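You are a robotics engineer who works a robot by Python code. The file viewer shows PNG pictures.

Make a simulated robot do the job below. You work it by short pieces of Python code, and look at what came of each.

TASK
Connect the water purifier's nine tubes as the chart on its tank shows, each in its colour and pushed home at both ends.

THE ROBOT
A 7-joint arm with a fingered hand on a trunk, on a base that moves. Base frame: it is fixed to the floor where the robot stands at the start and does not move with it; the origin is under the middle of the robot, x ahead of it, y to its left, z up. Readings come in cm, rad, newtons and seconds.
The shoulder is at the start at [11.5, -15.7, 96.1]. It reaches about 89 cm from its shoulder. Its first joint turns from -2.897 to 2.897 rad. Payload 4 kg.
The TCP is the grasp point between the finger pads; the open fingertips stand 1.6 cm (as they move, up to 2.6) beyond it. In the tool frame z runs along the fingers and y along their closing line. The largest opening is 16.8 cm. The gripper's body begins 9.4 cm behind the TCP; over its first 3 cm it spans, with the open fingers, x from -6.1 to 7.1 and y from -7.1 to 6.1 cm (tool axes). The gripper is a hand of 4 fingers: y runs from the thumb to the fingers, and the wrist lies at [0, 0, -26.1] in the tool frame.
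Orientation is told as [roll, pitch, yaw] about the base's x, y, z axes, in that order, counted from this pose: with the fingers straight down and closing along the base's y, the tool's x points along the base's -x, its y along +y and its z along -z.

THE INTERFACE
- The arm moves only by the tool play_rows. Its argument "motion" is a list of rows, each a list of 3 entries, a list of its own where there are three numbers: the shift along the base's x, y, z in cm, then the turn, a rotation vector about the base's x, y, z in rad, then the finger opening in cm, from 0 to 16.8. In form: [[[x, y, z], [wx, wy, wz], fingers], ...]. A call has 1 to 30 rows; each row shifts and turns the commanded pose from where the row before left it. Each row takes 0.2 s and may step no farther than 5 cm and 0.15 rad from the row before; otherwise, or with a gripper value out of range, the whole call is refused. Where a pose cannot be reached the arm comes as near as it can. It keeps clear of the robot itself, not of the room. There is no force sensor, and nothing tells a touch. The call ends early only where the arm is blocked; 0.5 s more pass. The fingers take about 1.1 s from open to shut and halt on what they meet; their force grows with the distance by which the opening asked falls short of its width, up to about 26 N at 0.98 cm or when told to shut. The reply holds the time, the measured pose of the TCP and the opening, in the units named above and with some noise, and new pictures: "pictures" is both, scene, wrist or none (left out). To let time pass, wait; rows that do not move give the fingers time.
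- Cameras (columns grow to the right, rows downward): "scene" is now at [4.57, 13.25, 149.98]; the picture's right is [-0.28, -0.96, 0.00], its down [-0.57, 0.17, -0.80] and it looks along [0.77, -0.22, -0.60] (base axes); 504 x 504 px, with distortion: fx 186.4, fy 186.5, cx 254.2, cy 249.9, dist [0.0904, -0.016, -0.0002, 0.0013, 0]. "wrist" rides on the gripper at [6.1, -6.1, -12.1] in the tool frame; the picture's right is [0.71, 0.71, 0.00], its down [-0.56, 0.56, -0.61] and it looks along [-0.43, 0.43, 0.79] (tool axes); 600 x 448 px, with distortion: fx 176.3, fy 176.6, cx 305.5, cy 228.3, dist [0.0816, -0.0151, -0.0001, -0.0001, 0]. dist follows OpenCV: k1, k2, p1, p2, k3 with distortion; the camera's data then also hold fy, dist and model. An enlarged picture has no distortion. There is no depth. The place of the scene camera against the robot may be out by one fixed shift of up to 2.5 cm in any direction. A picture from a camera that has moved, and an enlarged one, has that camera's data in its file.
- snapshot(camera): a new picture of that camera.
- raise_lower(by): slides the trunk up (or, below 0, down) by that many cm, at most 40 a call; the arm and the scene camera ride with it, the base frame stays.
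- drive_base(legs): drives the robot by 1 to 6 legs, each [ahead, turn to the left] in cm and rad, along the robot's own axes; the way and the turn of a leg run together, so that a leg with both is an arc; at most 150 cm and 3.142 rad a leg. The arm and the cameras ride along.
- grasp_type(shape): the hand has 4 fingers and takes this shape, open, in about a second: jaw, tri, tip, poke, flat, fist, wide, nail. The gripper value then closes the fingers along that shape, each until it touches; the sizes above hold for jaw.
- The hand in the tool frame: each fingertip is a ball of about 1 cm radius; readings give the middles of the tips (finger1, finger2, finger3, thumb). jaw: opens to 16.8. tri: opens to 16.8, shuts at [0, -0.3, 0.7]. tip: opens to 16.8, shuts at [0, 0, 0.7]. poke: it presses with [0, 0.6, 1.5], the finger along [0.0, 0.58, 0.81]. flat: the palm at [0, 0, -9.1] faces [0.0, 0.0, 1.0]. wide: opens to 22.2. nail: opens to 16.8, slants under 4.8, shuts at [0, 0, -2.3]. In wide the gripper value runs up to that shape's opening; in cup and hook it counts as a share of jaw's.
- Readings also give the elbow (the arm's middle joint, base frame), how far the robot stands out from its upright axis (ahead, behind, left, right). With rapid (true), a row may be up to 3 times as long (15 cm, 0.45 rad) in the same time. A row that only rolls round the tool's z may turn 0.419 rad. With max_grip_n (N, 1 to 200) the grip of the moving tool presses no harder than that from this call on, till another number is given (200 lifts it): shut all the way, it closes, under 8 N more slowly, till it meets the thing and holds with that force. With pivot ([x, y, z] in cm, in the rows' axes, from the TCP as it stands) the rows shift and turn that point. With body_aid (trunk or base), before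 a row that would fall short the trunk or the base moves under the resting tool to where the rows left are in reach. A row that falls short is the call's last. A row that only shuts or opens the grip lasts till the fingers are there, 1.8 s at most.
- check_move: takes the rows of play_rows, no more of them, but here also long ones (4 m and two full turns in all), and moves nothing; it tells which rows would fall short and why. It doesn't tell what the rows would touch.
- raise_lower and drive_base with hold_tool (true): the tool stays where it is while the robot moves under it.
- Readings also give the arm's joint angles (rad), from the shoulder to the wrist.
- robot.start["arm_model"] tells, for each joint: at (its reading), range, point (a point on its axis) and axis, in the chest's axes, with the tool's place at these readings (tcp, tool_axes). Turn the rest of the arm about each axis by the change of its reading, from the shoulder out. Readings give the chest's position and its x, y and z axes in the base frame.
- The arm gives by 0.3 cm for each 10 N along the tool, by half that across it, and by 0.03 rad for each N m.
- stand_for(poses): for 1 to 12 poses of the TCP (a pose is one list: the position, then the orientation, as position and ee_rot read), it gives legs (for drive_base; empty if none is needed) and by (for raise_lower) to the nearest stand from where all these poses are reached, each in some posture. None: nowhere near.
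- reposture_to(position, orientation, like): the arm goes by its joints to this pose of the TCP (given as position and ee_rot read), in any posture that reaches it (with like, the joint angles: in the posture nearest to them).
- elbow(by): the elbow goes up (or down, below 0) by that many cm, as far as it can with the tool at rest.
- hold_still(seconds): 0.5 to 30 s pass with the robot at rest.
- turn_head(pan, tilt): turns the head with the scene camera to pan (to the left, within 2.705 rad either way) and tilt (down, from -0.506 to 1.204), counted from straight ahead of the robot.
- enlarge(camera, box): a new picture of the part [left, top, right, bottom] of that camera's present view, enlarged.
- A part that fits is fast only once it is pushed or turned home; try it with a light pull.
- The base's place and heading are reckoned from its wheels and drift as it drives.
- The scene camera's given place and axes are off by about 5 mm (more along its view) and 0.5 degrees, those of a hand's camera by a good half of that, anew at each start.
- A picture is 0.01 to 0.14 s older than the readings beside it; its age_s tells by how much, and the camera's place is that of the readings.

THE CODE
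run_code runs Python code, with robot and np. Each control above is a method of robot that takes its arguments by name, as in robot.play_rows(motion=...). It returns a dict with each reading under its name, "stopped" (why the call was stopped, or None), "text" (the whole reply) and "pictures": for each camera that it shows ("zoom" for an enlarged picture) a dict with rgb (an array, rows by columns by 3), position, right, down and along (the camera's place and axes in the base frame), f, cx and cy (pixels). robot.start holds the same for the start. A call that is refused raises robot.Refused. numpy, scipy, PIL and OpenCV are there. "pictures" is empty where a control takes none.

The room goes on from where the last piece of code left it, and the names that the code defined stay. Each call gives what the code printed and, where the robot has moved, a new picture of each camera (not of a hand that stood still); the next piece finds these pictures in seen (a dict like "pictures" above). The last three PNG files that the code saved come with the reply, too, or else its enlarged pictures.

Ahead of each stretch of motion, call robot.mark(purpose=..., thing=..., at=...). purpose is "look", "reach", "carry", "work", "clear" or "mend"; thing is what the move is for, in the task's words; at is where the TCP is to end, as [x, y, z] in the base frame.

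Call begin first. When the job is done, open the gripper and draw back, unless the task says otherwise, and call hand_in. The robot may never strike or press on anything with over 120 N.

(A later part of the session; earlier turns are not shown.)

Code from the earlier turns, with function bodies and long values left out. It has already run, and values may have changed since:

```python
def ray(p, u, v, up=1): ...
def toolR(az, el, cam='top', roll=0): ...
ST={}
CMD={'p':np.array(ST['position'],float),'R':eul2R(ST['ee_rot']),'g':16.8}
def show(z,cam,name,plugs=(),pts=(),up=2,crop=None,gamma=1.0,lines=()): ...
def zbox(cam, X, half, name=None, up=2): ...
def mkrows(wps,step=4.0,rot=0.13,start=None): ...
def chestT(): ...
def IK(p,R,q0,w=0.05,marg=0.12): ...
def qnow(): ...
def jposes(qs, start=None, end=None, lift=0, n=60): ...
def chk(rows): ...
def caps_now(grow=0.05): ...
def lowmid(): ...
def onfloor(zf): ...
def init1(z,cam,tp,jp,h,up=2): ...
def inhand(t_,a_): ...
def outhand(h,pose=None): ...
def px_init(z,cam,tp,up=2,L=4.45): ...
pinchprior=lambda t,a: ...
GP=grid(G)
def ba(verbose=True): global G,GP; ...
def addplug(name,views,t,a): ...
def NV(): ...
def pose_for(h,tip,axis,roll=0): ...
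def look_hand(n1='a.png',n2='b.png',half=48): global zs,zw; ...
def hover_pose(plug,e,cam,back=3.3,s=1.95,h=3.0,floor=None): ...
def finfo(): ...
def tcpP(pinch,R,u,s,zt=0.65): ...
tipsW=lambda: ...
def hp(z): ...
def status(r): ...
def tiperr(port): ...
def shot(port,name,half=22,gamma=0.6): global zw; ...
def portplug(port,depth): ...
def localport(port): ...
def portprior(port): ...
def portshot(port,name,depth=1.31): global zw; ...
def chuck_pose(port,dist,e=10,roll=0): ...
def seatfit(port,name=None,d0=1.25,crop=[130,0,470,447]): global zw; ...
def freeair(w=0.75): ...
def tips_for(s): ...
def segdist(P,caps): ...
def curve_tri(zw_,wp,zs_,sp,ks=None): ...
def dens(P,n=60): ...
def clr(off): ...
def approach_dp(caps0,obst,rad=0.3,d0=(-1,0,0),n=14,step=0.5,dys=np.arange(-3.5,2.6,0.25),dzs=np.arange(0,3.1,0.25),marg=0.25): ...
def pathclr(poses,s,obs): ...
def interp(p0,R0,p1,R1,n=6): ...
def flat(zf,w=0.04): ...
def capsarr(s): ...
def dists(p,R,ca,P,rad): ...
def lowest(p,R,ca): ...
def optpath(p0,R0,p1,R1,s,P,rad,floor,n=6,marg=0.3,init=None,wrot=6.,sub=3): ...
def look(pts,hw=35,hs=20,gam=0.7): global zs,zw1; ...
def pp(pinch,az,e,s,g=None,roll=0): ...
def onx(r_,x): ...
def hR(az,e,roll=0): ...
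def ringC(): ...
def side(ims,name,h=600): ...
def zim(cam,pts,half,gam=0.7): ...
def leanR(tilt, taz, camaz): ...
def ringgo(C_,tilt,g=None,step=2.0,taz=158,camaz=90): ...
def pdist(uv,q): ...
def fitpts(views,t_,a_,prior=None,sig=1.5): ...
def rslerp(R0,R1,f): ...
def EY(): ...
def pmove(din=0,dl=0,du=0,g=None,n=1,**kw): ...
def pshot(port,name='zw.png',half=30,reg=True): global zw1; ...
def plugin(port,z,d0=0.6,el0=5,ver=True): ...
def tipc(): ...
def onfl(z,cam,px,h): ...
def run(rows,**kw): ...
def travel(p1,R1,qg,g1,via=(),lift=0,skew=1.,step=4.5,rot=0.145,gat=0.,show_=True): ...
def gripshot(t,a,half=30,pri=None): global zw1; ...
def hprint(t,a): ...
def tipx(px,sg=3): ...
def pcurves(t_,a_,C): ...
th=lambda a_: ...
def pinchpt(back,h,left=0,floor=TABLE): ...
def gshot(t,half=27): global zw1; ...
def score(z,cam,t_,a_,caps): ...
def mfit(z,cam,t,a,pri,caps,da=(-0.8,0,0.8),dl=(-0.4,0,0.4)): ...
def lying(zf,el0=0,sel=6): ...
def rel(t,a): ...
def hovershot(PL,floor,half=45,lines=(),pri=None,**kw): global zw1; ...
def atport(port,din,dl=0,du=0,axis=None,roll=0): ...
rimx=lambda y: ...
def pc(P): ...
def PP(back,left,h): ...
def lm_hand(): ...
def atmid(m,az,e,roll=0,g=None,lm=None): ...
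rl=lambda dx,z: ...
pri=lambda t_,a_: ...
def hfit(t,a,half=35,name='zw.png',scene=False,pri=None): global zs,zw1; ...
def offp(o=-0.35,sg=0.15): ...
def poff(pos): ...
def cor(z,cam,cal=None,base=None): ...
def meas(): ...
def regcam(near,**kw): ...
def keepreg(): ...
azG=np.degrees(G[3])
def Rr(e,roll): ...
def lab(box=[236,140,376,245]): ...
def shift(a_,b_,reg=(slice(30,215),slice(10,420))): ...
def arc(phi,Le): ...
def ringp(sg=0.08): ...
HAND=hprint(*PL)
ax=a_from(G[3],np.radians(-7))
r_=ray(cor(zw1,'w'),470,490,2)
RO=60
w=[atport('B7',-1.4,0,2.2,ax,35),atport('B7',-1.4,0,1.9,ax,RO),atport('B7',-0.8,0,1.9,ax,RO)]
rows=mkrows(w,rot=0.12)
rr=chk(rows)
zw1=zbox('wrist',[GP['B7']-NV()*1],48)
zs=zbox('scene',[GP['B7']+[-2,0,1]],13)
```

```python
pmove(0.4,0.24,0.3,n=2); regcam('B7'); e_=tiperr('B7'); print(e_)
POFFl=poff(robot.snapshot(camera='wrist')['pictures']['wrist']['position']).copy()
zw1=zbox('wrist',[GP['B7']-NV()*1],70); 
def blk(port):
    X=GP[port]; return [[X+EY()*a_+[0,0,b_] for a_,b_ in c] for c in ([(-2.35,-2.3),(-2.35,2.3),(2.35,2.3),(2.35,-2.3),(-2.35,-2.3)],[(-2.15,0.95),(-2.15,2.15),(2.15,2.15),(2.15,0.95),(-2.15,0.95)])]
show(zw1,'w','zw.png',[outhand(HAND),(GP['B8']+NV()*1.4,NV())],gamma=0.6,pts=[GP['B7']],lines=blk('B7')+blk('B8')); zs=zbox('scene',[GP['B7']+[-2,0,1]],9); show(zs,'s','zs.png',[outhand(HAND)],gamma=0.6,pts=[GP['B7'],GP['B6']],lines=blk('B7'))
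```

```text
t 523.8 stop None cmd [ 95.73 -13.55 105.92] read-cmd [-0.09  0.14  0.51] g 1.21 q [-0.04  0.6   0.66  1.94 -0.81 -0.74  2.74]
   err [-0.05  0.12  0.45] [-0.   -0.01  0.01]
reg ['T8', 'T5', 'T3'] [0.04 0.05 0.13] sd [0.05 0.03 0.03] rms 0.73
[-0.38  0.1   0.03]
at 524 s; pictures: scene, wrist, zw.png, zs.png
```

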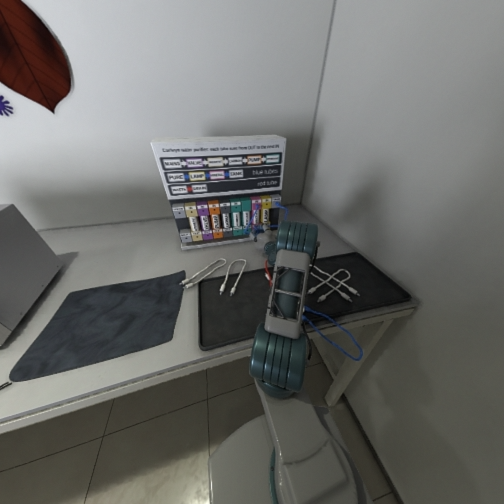

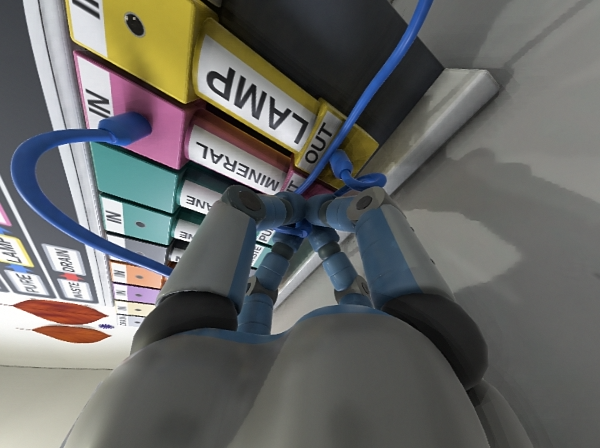

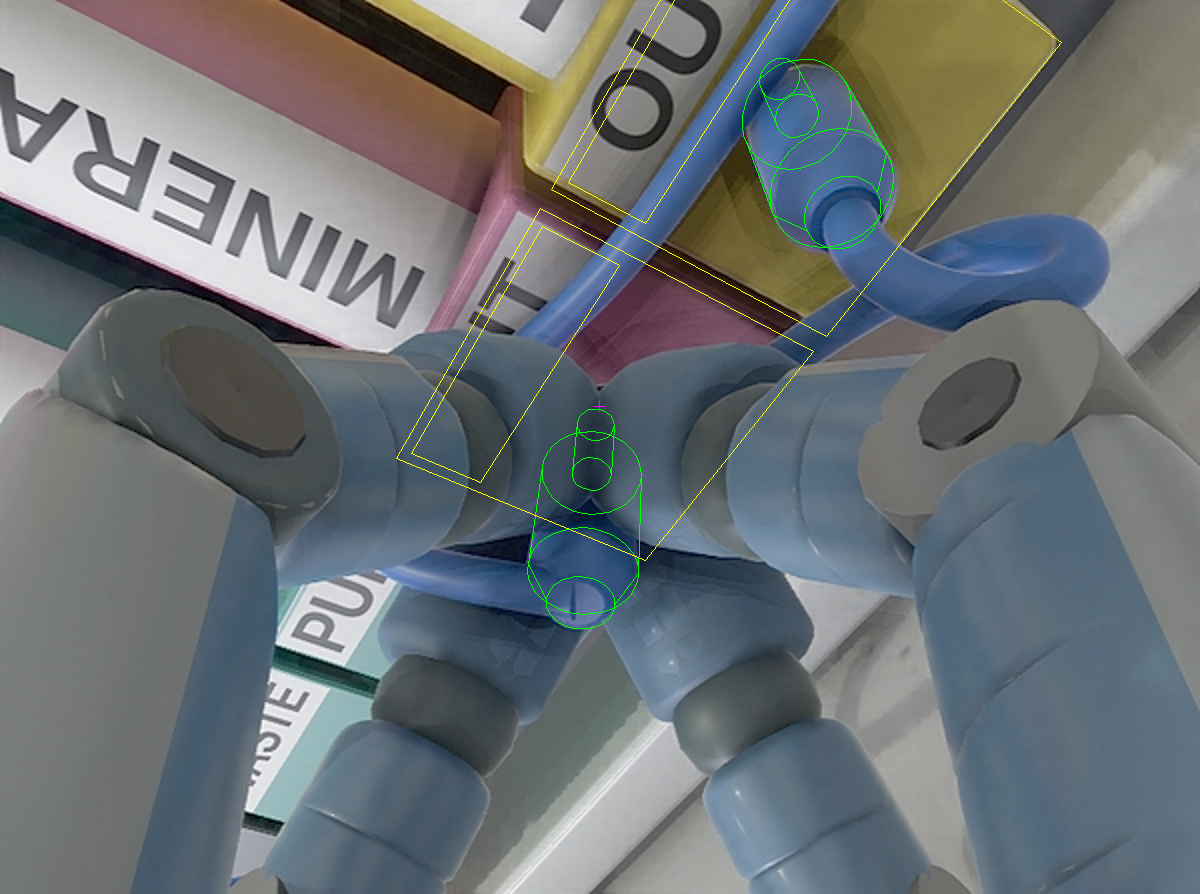

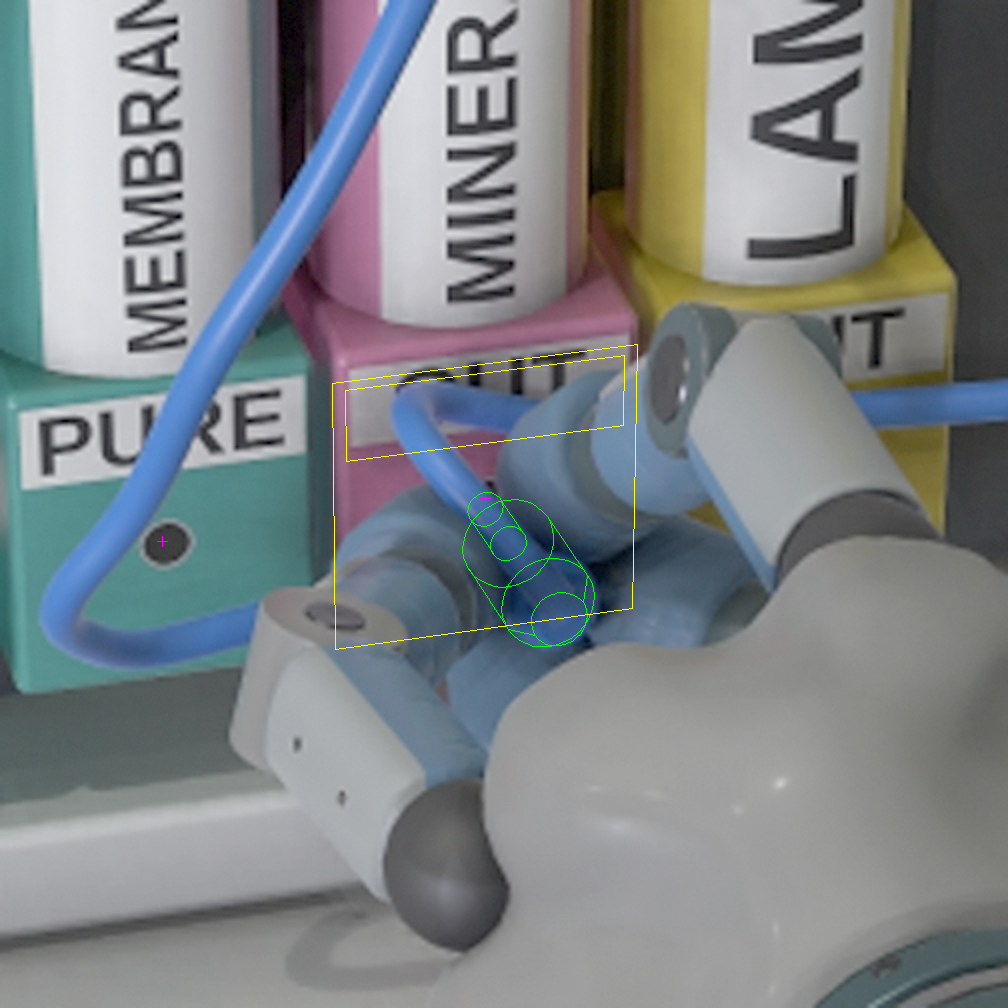

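```python
robot.mark(purpose='work',thing='blue tube',at=(CMD['p']+NV()*1.6).tolist())
def step(port,din,dl=0,du=0,n=2,reg=True):
    pmove(din,dl,du,n=n,quiet=True)
    if not(reg and regcam(port,verbose=False) is not None): keepreg()
    e_=tiperr(port); print('tip',e_.round(2),'lag',(meas()[0]-CMD['p']).round(2),'g',ST['gripper_width']); return e_
e_=step('B7',0.3,-0.08,0,n=1); e_=step('B7',0.45,-e_[1]*0.5,-e_[2]*0.5)
zw1=zbox('wrist',[GP['B7']-NV()*1.5],36); show(zw1,'w','zw.png',[outhand(HAND)],gamma=0.6,pts=[GP['B7']])
```

```text
tip [-0.03 -0.04 -0.02] lag [0.04 0.11 0.53] g 1.21
tip [ 0.23 -0.05  0.01] lag [-0.16  0.1   0.54] g 1.26
at 525 s; pictures: scene, wrist, zw.png
```

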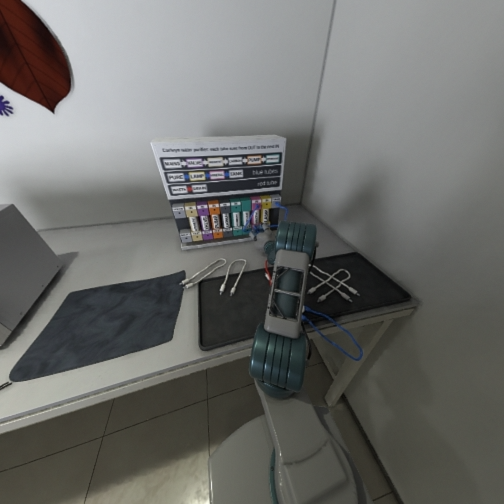

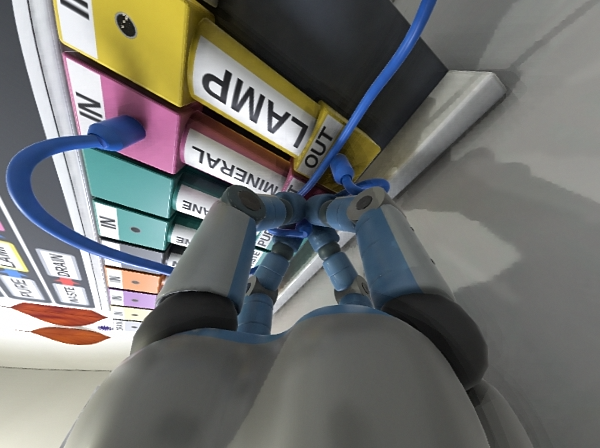

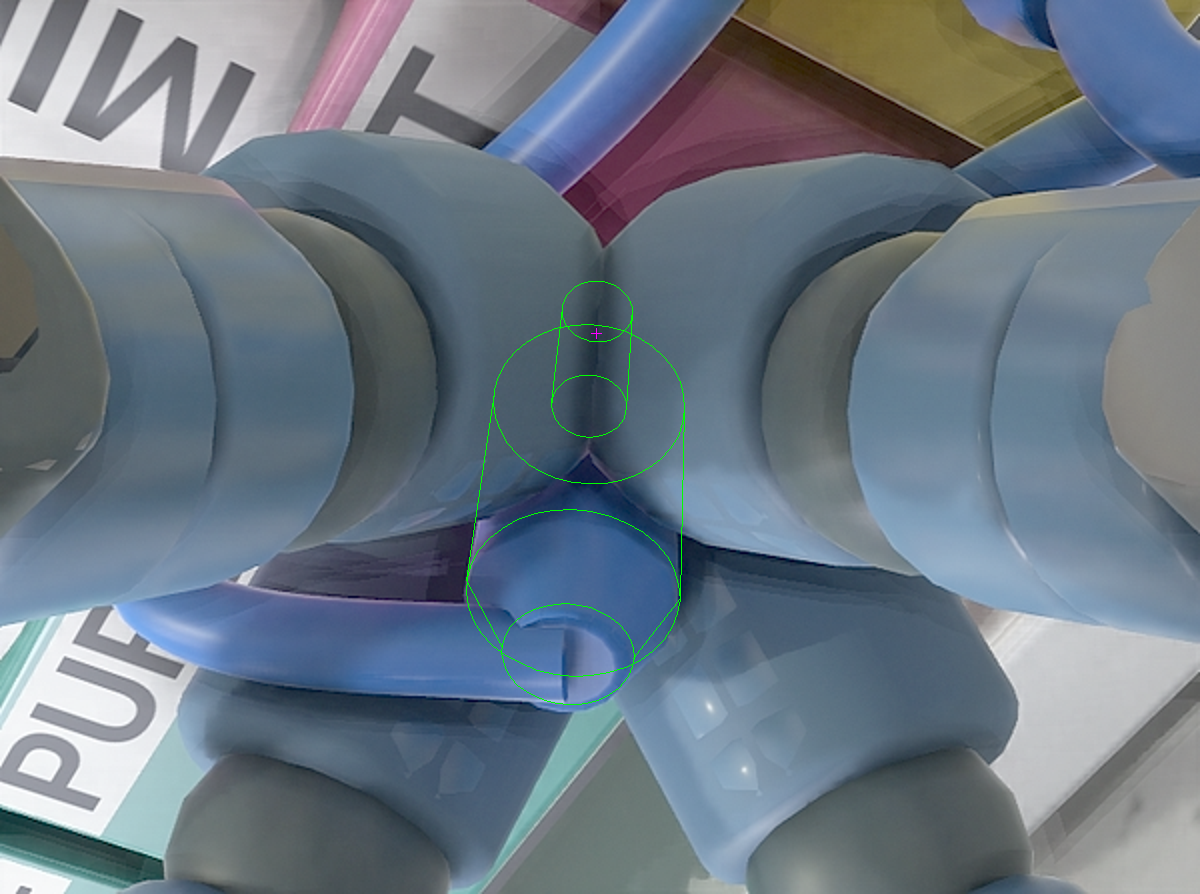

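```python
e_=step('B7',0.3,0,-0.03,n=1)
zw1=zbox('wrist',[GP['B7']-NV()*1.5],36); show(zw1,'w','zw.png',[outhand(HAND)],gamma=0.6,pts=[GP['B7']]); finfo()
```

```text
tip [ 0.41 -0.07 -0.08] lag [-0.28  0.08  0.48] g 1.29
g 1.29 tips(u,w,z): cam side [ 0.73 -0.67  0.4 ] [0.8  0.83 0.56] far side [-0.84 -0.84  0.5 ] [-0.98  0.99  0.56] z world [106.13 105.19 106.7  107.45]
at 526 s; pictures: scene, wrist, zw.png
```

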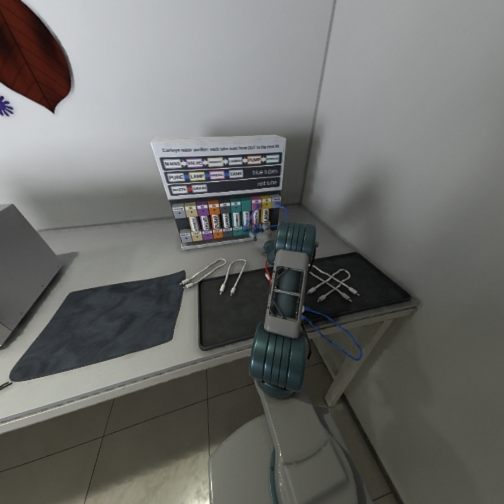

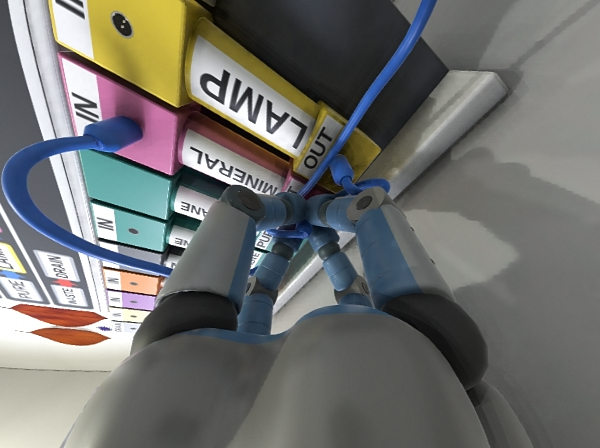

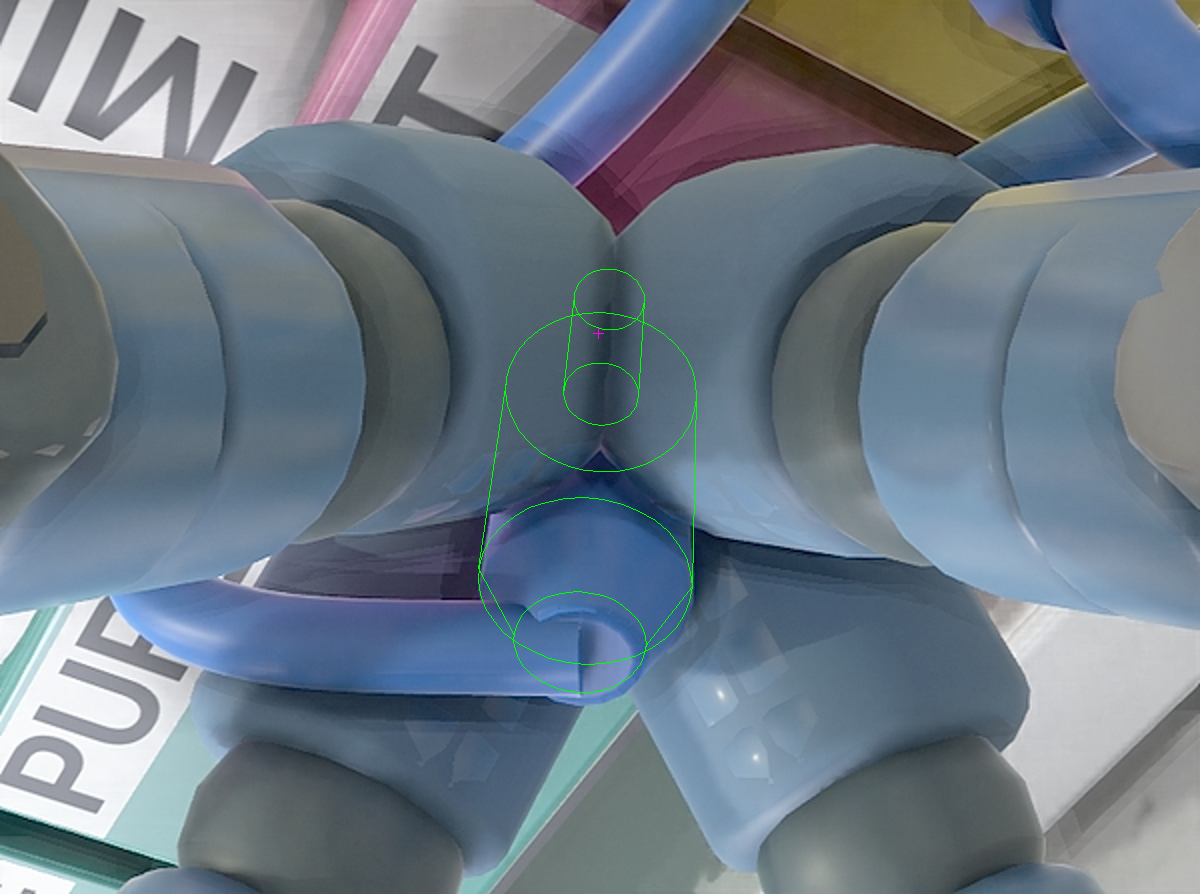

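```python
e_=step('B7',0,0.22,0,n=2)
zw1=zbox('wrist',[GP['B7']-NV()*1.5],36); show(zw1,'w','zw.png',[outhand(HAND)],gamma=0.6,pts=[GP['B7']]); finfo()
```

```text
tip [ 0.5   0.06 -0.04] lag [-0.19 -0.    0.52] g 1.28
g 1.28 tips(u,w,z): cam side [ 0.73 -0.67  0.4 ] [0.8  0.83 0.56] far side [-0.84 -0.84  0.5 ] [-0.98  0.99  0.56] z world [106.17 105.23 106.74 107.48]
at 527 s; pictures: scene, wrist, zw.png
```

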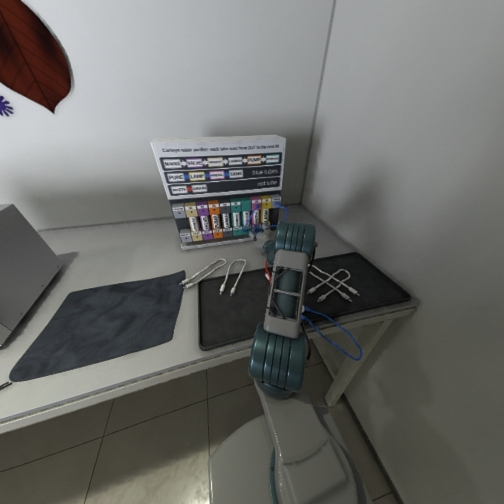

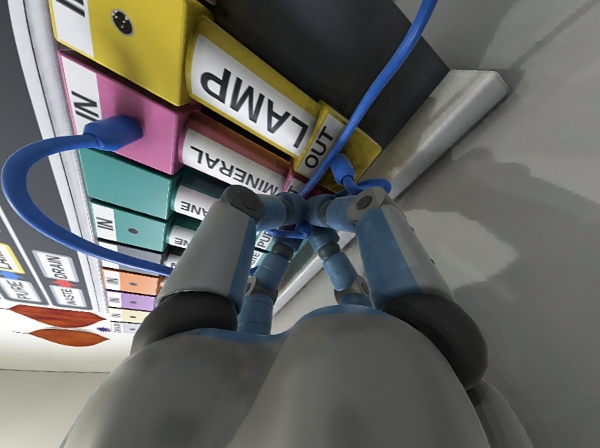

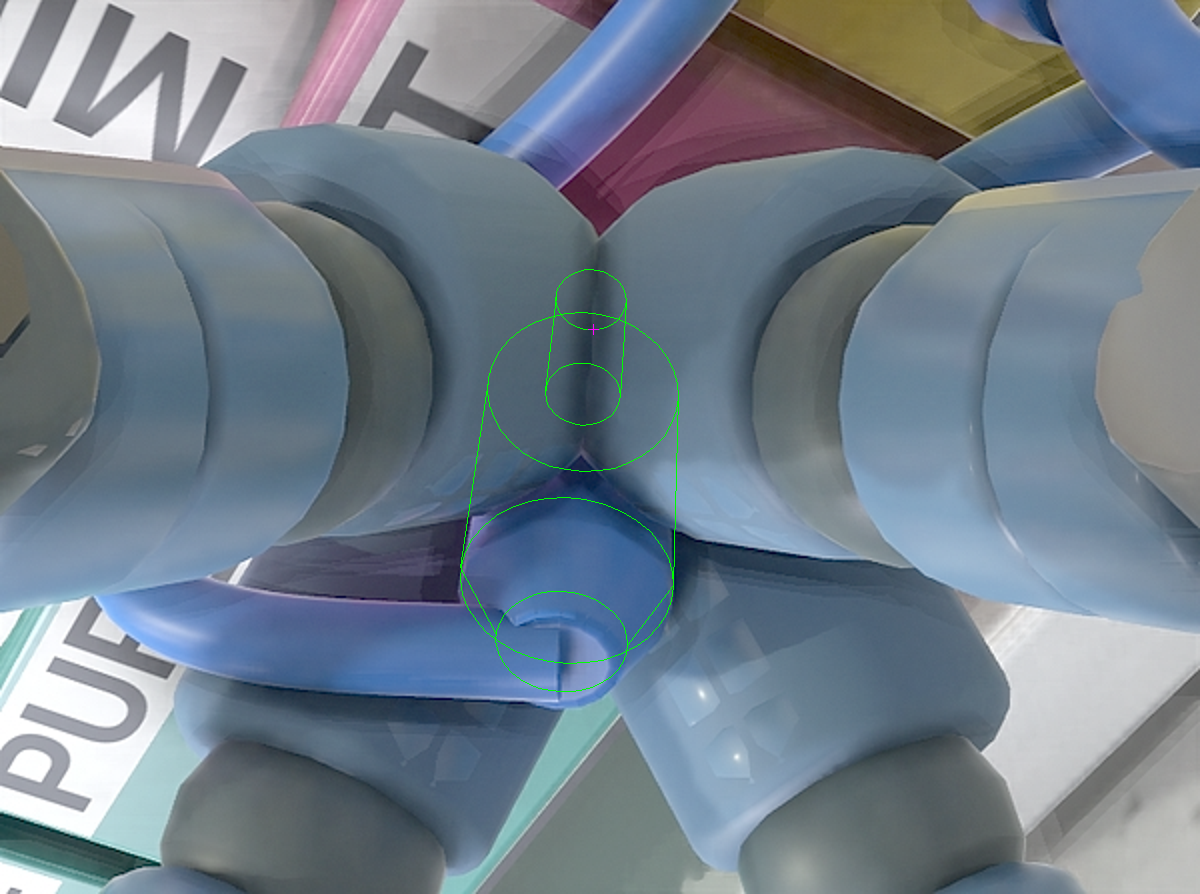

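```python
zw1=zbox('wrist',[tipc()-CMD['R'][:,2]*1.0],14); show(zw1,'w','zw.png',gamma=0.45); zs=zbox('scene',[GP['B7']+[-2,0,0.5]],6); show(zs,'s','zs.png',gamma=0.5)
```

```text
at 527 s; pictures: zw.png, zs.png
```

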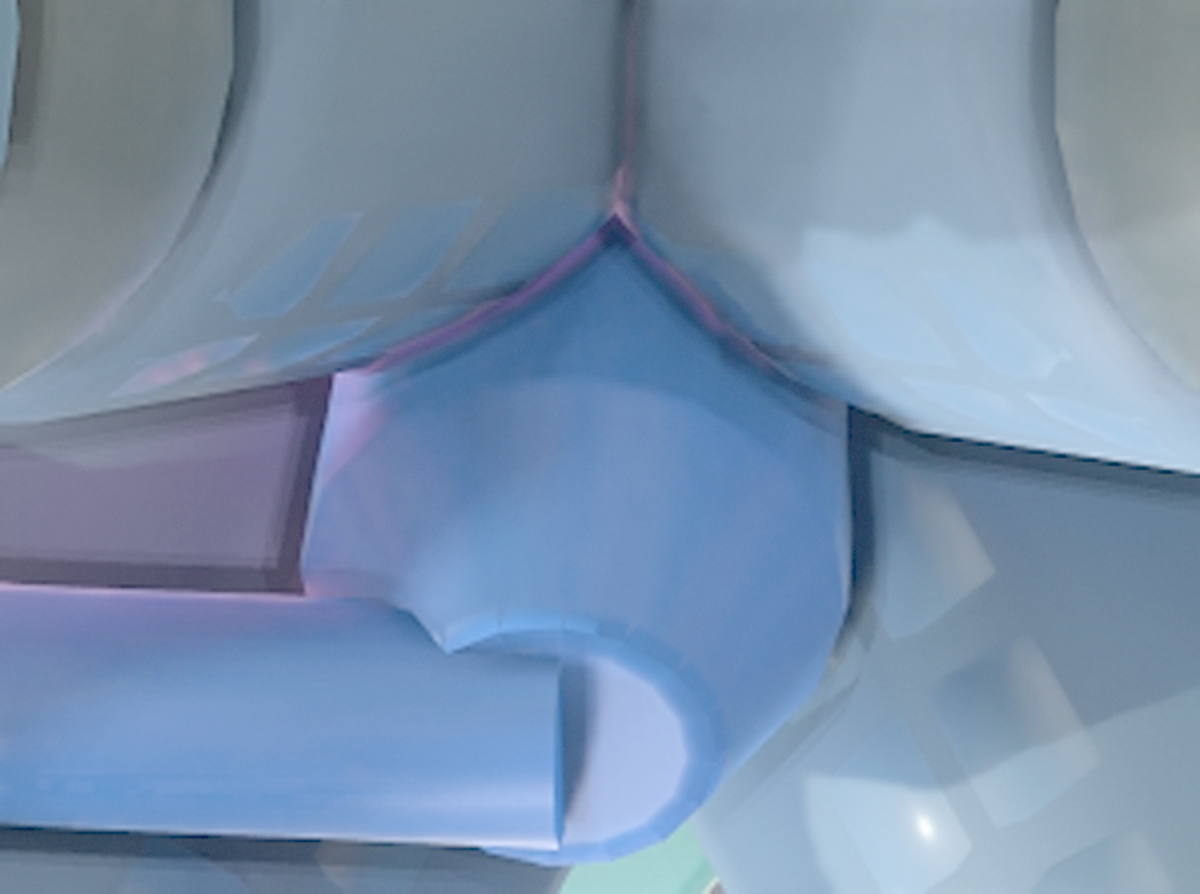

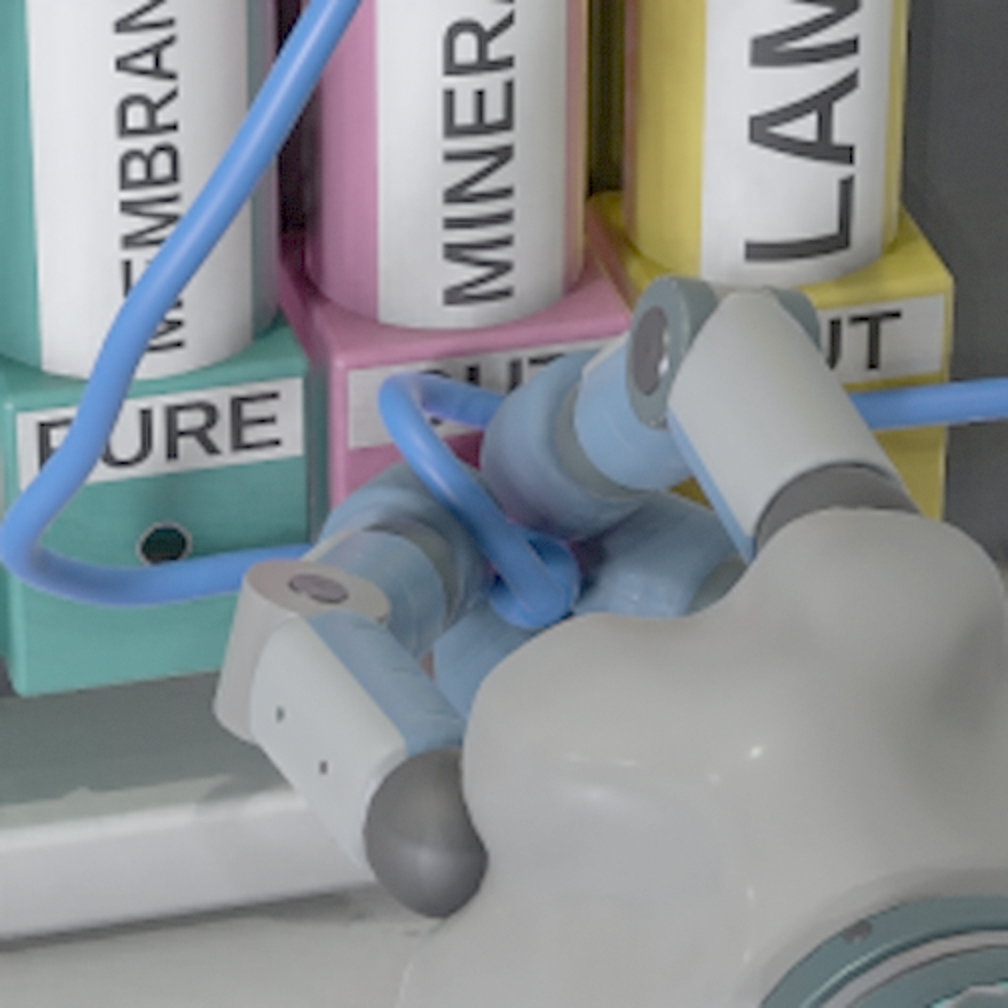

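```python
pts=[('end',(560,612)),('end',(640,630)),('end',(700,685)),('endf',(570,864)),('endf',(650,848)),('endf',(500,853)),('rear',(590,376)),('rear',(700,400)),('rear',(780,450)),('rear',(500,390)),('rear',(335,485)),('side',(332,380)),('side',(312,520)),('side',(847,420)),('side',(850,560)),('cone',(815,695)),('cone',(740,770))]
for sg in (0.08,0.03):
    PL=fitpts([(zw1,'w',pts)],*outhand(HAND),prior=ringp(sg),sig=3); h=hprint(*PL); d=PL[0]-GP['B7']; print('tip-port',np.array([d@NV(),d@EY(),d[2]]).round(2),'ring back',(PL[0]-tipc())@PL[1])
show(zw1,'w','zw.png',[PL],gamma=0.45)
```

```text
fit [ 99.55 -13.15 106.04] [-3. -6.] res [-1.4 -0.9  2.3  0.5  0.8  0.2 -0.  -0.7 -0.7  2.9  0.9 -0.2 -0.1  1.7 -0.6 -1.1  0.7  0.5  1.3  3.8] sd [0.03 0.05 0.03] [0.55 0.46]
back 2.47 left 0.41 up -0.31 tip uwz [-0.31  0.02  2.98] theta 2.0 lat -2.6
tip-port [ 0.56  0.2  -0.12] ring back 2.463429824992546
fit [ 99.41 -13.38 106.17] [-4.8 -5.1] res [-3.1 -2.3  2.   0.6  1.3  0.4  0.7  0.3  0.9  3.7  2.4 -1.5 -1.3  3.4  1.  -1.6  1.3  0.5  1.   4.9] sd [0.02 0.03 0.03] [0.49 0.45]
back 2.35 left 0.57 up -0.39 tip uwz [-0.05  0.02  2.83] theta 4.0 lat -2.7
tip-port [ 0.42 -0.04  0.02] ring back 2.317124562138805
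at 527 s; pictures: zw.png
```

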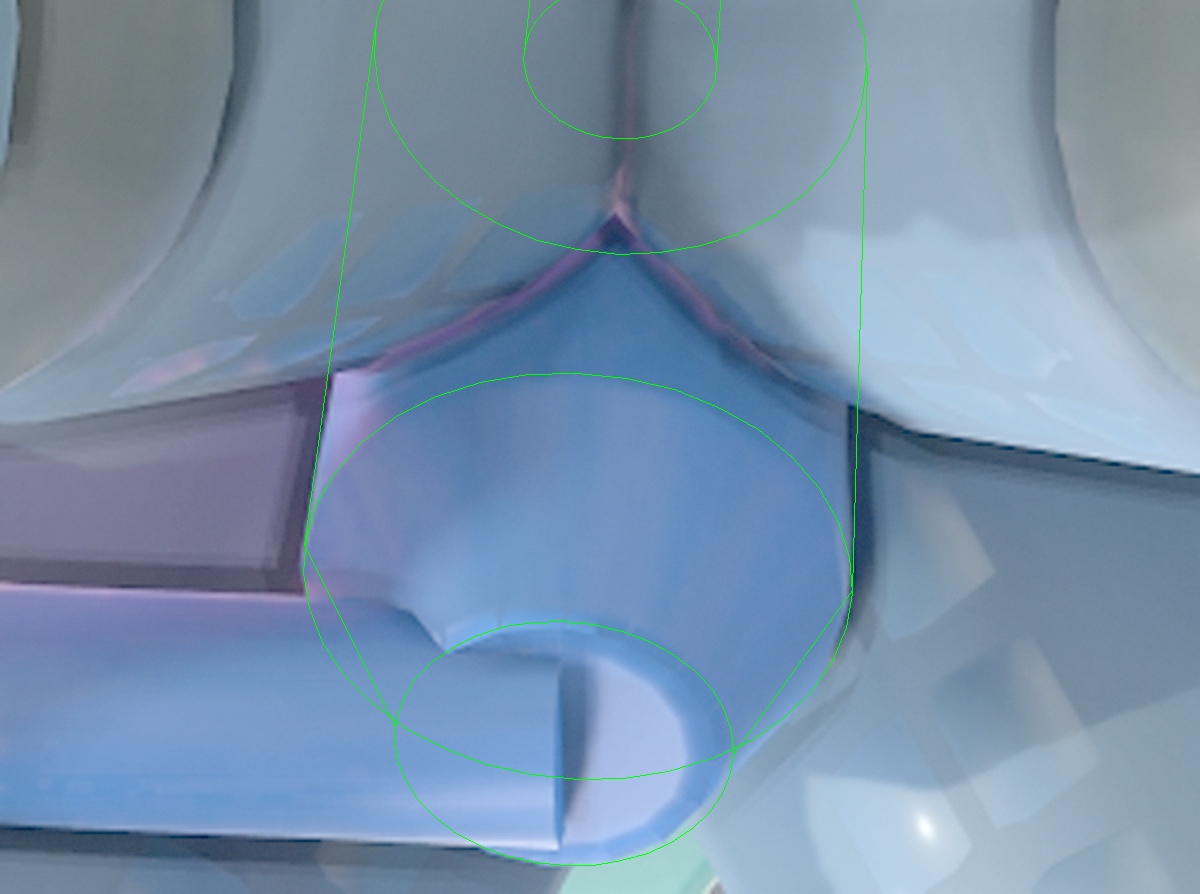

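```python
HAND=h
run([[[0,0,0],[0,0,0],0.0]],max_grip_n=200,quiet=True)
e_=step('B7',0.35,-0.05,-0.2,n=2); e_=step('B7',0.35,0,0,n=1)
zw1=zbox('wrist',[GP['B7']-NV()*1.5],36); show(zw1,'w','zw.png',[outhand(HAND)],gamma=0.6,pts=[GP['B7']]); finfo(); print(tipc()-GP['B7'])
```

```text
tip [ 0.58 -0.09 -0.03] lag [-0.38 -0.    0.68] g 1.33
tip [ 0.77 -0.11 -0.07] lag [-0.55 -0.02  0.64] g 1.35
g 1.35 tips(u,w,z): cam side [ 0.58 -0.64  0.36] [0.74 0.78 0.34] far side [-0.84 -0.84  0.5 ] [-0.98  0.99  0.56] z world [106.05 105.15 106.66 107.35]
[-1.62 -0.05  0.14]
at 528 s; pictures: scene, wrist, zw.png
```

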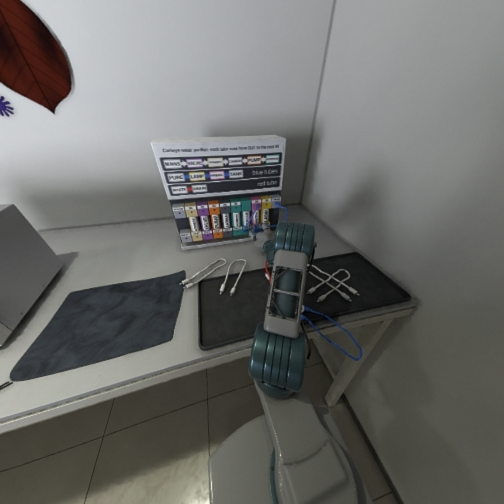

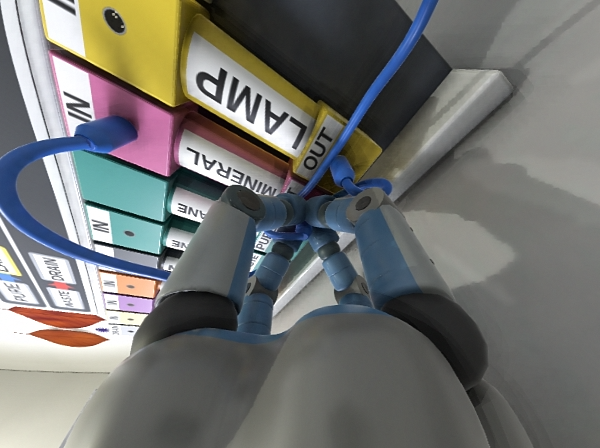

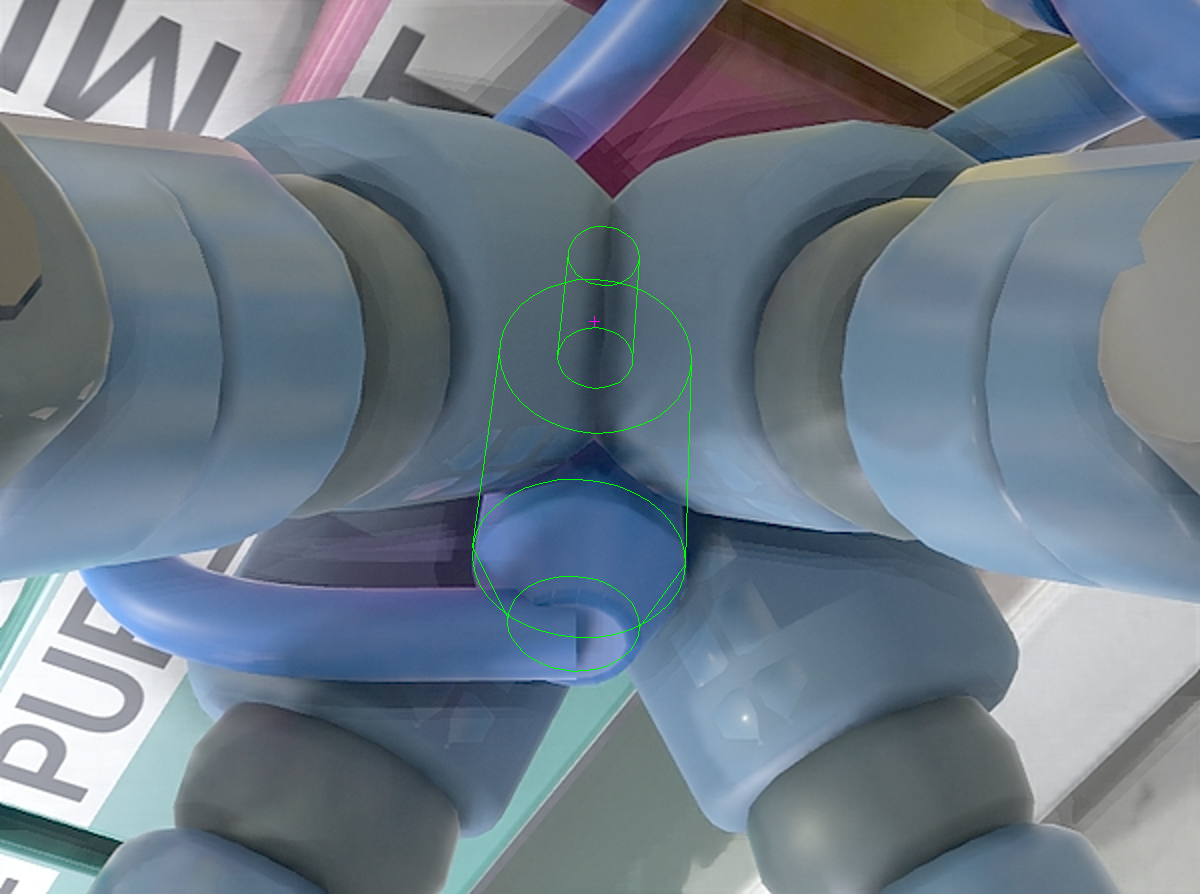

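```python
pmove(-0.45,0.03,0.1,n=1,quiet=True); run([[[0,0,0],[0,0,0],2.1],[[0,0,0],[0,0,0],2.1]],quiet=True); regcam('B7'); finfo(); print(tipc()-GP['B7'])
zw1=zbox('wrist',[GP['B7']-NV()*1.5],36); show(zw1,'w','zw.png',[(GP['B7']+NV()*0.55,NV())],gamma=0.6,pts=[GP['B7']]); zs=zbox('scene',[GP['B7']+[-2,0,0.5]],6); show(zs,'s','zs.png',gamma=0.5)
```

```text
reg ['T5', 'T3', 'T2'] [-0.01  0.02  0.07] sd [0.05 0.08 0.03] rms 0.32
g 2.34 tips(u,w,z): cam side [ 1.57 -1.58  0.72] [1.45 1.48 0.52] far side [-1.39 -1.39  0.61] [-1.46  1.46  0.7 ] z world [105.59 104.3  106.72 108.19]
[-1.55  0.15  0.05]
at 530 s; pictures: scene, wrist, zw.png, zs.png
```

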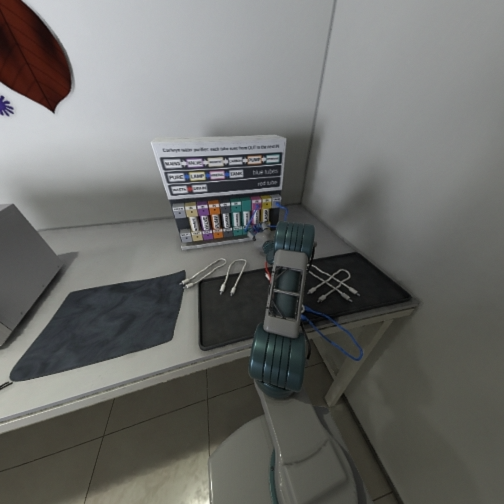

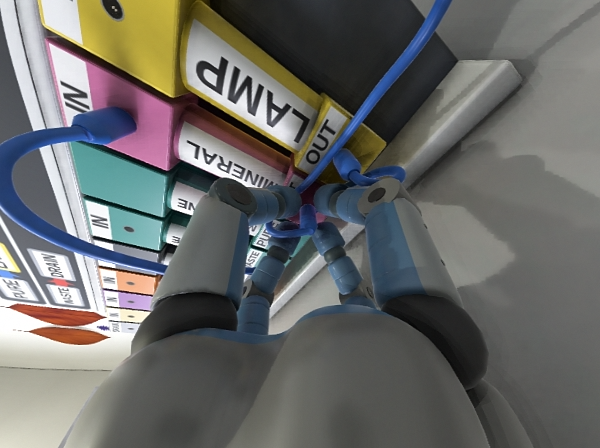

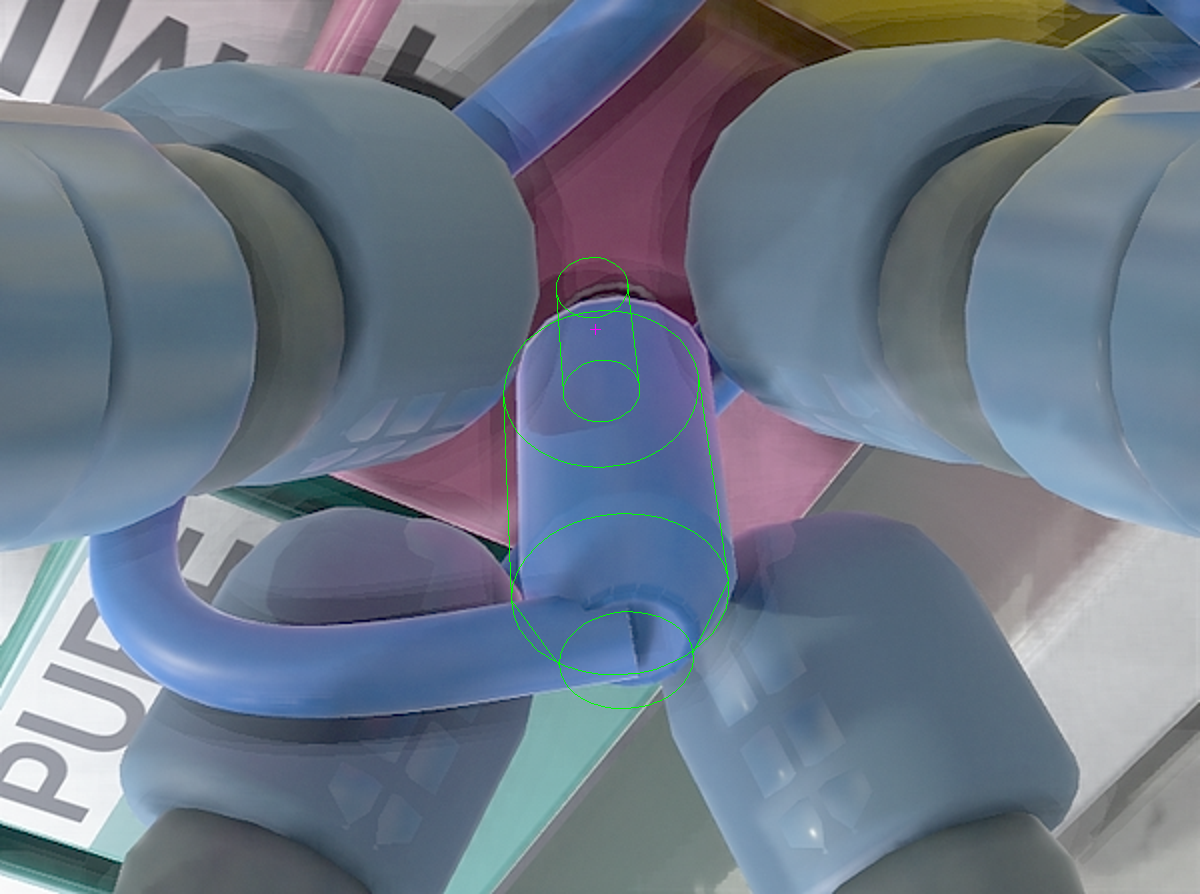

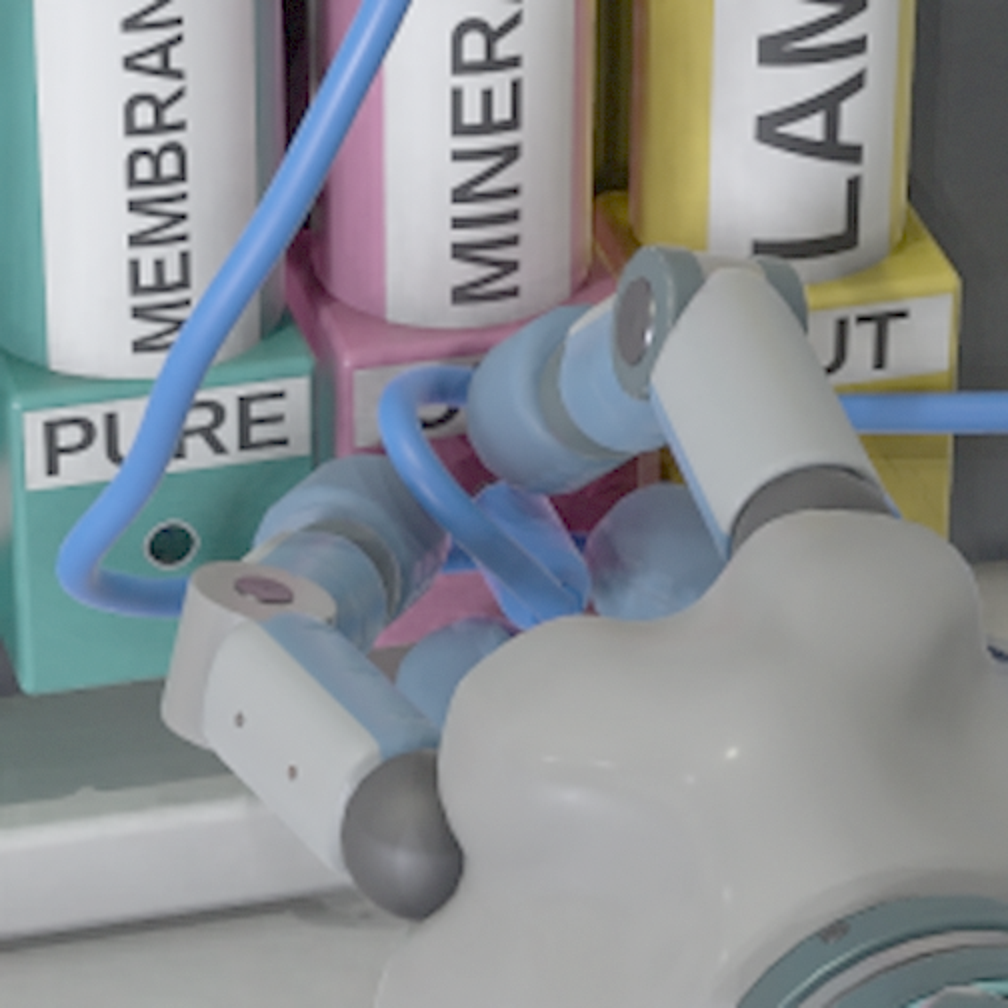

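```python
robot.mark(purpose='mend',thing='blue tube',at=(CMD['p']-NV()*6).tolist())
d1=-NV()*0.8+[0,0.05,0.1]
rows=[[[0,0.1,0.1],[0,0,0],3.1]]+[[d1.tolist(),[0,0,0],3.1]]*4
c1=CMD['p']+sum(np.array(r_[0]) for r_ in rows)
rows+=mkrows([(c1+[-3.0,0,2.5],toolR(azG+8,20,'top',25),3.1,1.5)],rot=0.12,start=(c1,CMD['R'],3.1)); chk(rows); run(rows)
zw1=zbox('wrist',[GP['B7']+[-3,2,2]],70); show(zw1,'w','zw.png',gamma=0.6); zs=zbox('scene',[GP['B7']+[-3,2,2]],16); show(zs,'s','zs.png',gamma=0.6)
```

```text
12 rows: every row is in reach
t 533.0 stop None cmd [ 90.84 -13.04 108.8 ] read-cmd [-0.28 -0.01  0.46] g 3.24 q [ 0.13  0.55  0.41  1.97 -0.9  -0.19  2.18]
   err [-0.05  0.14  0.44] [ 0.   -0.01  0.01]
at 533 s; pictures: scene, wrist, zw.png, zs.png
```

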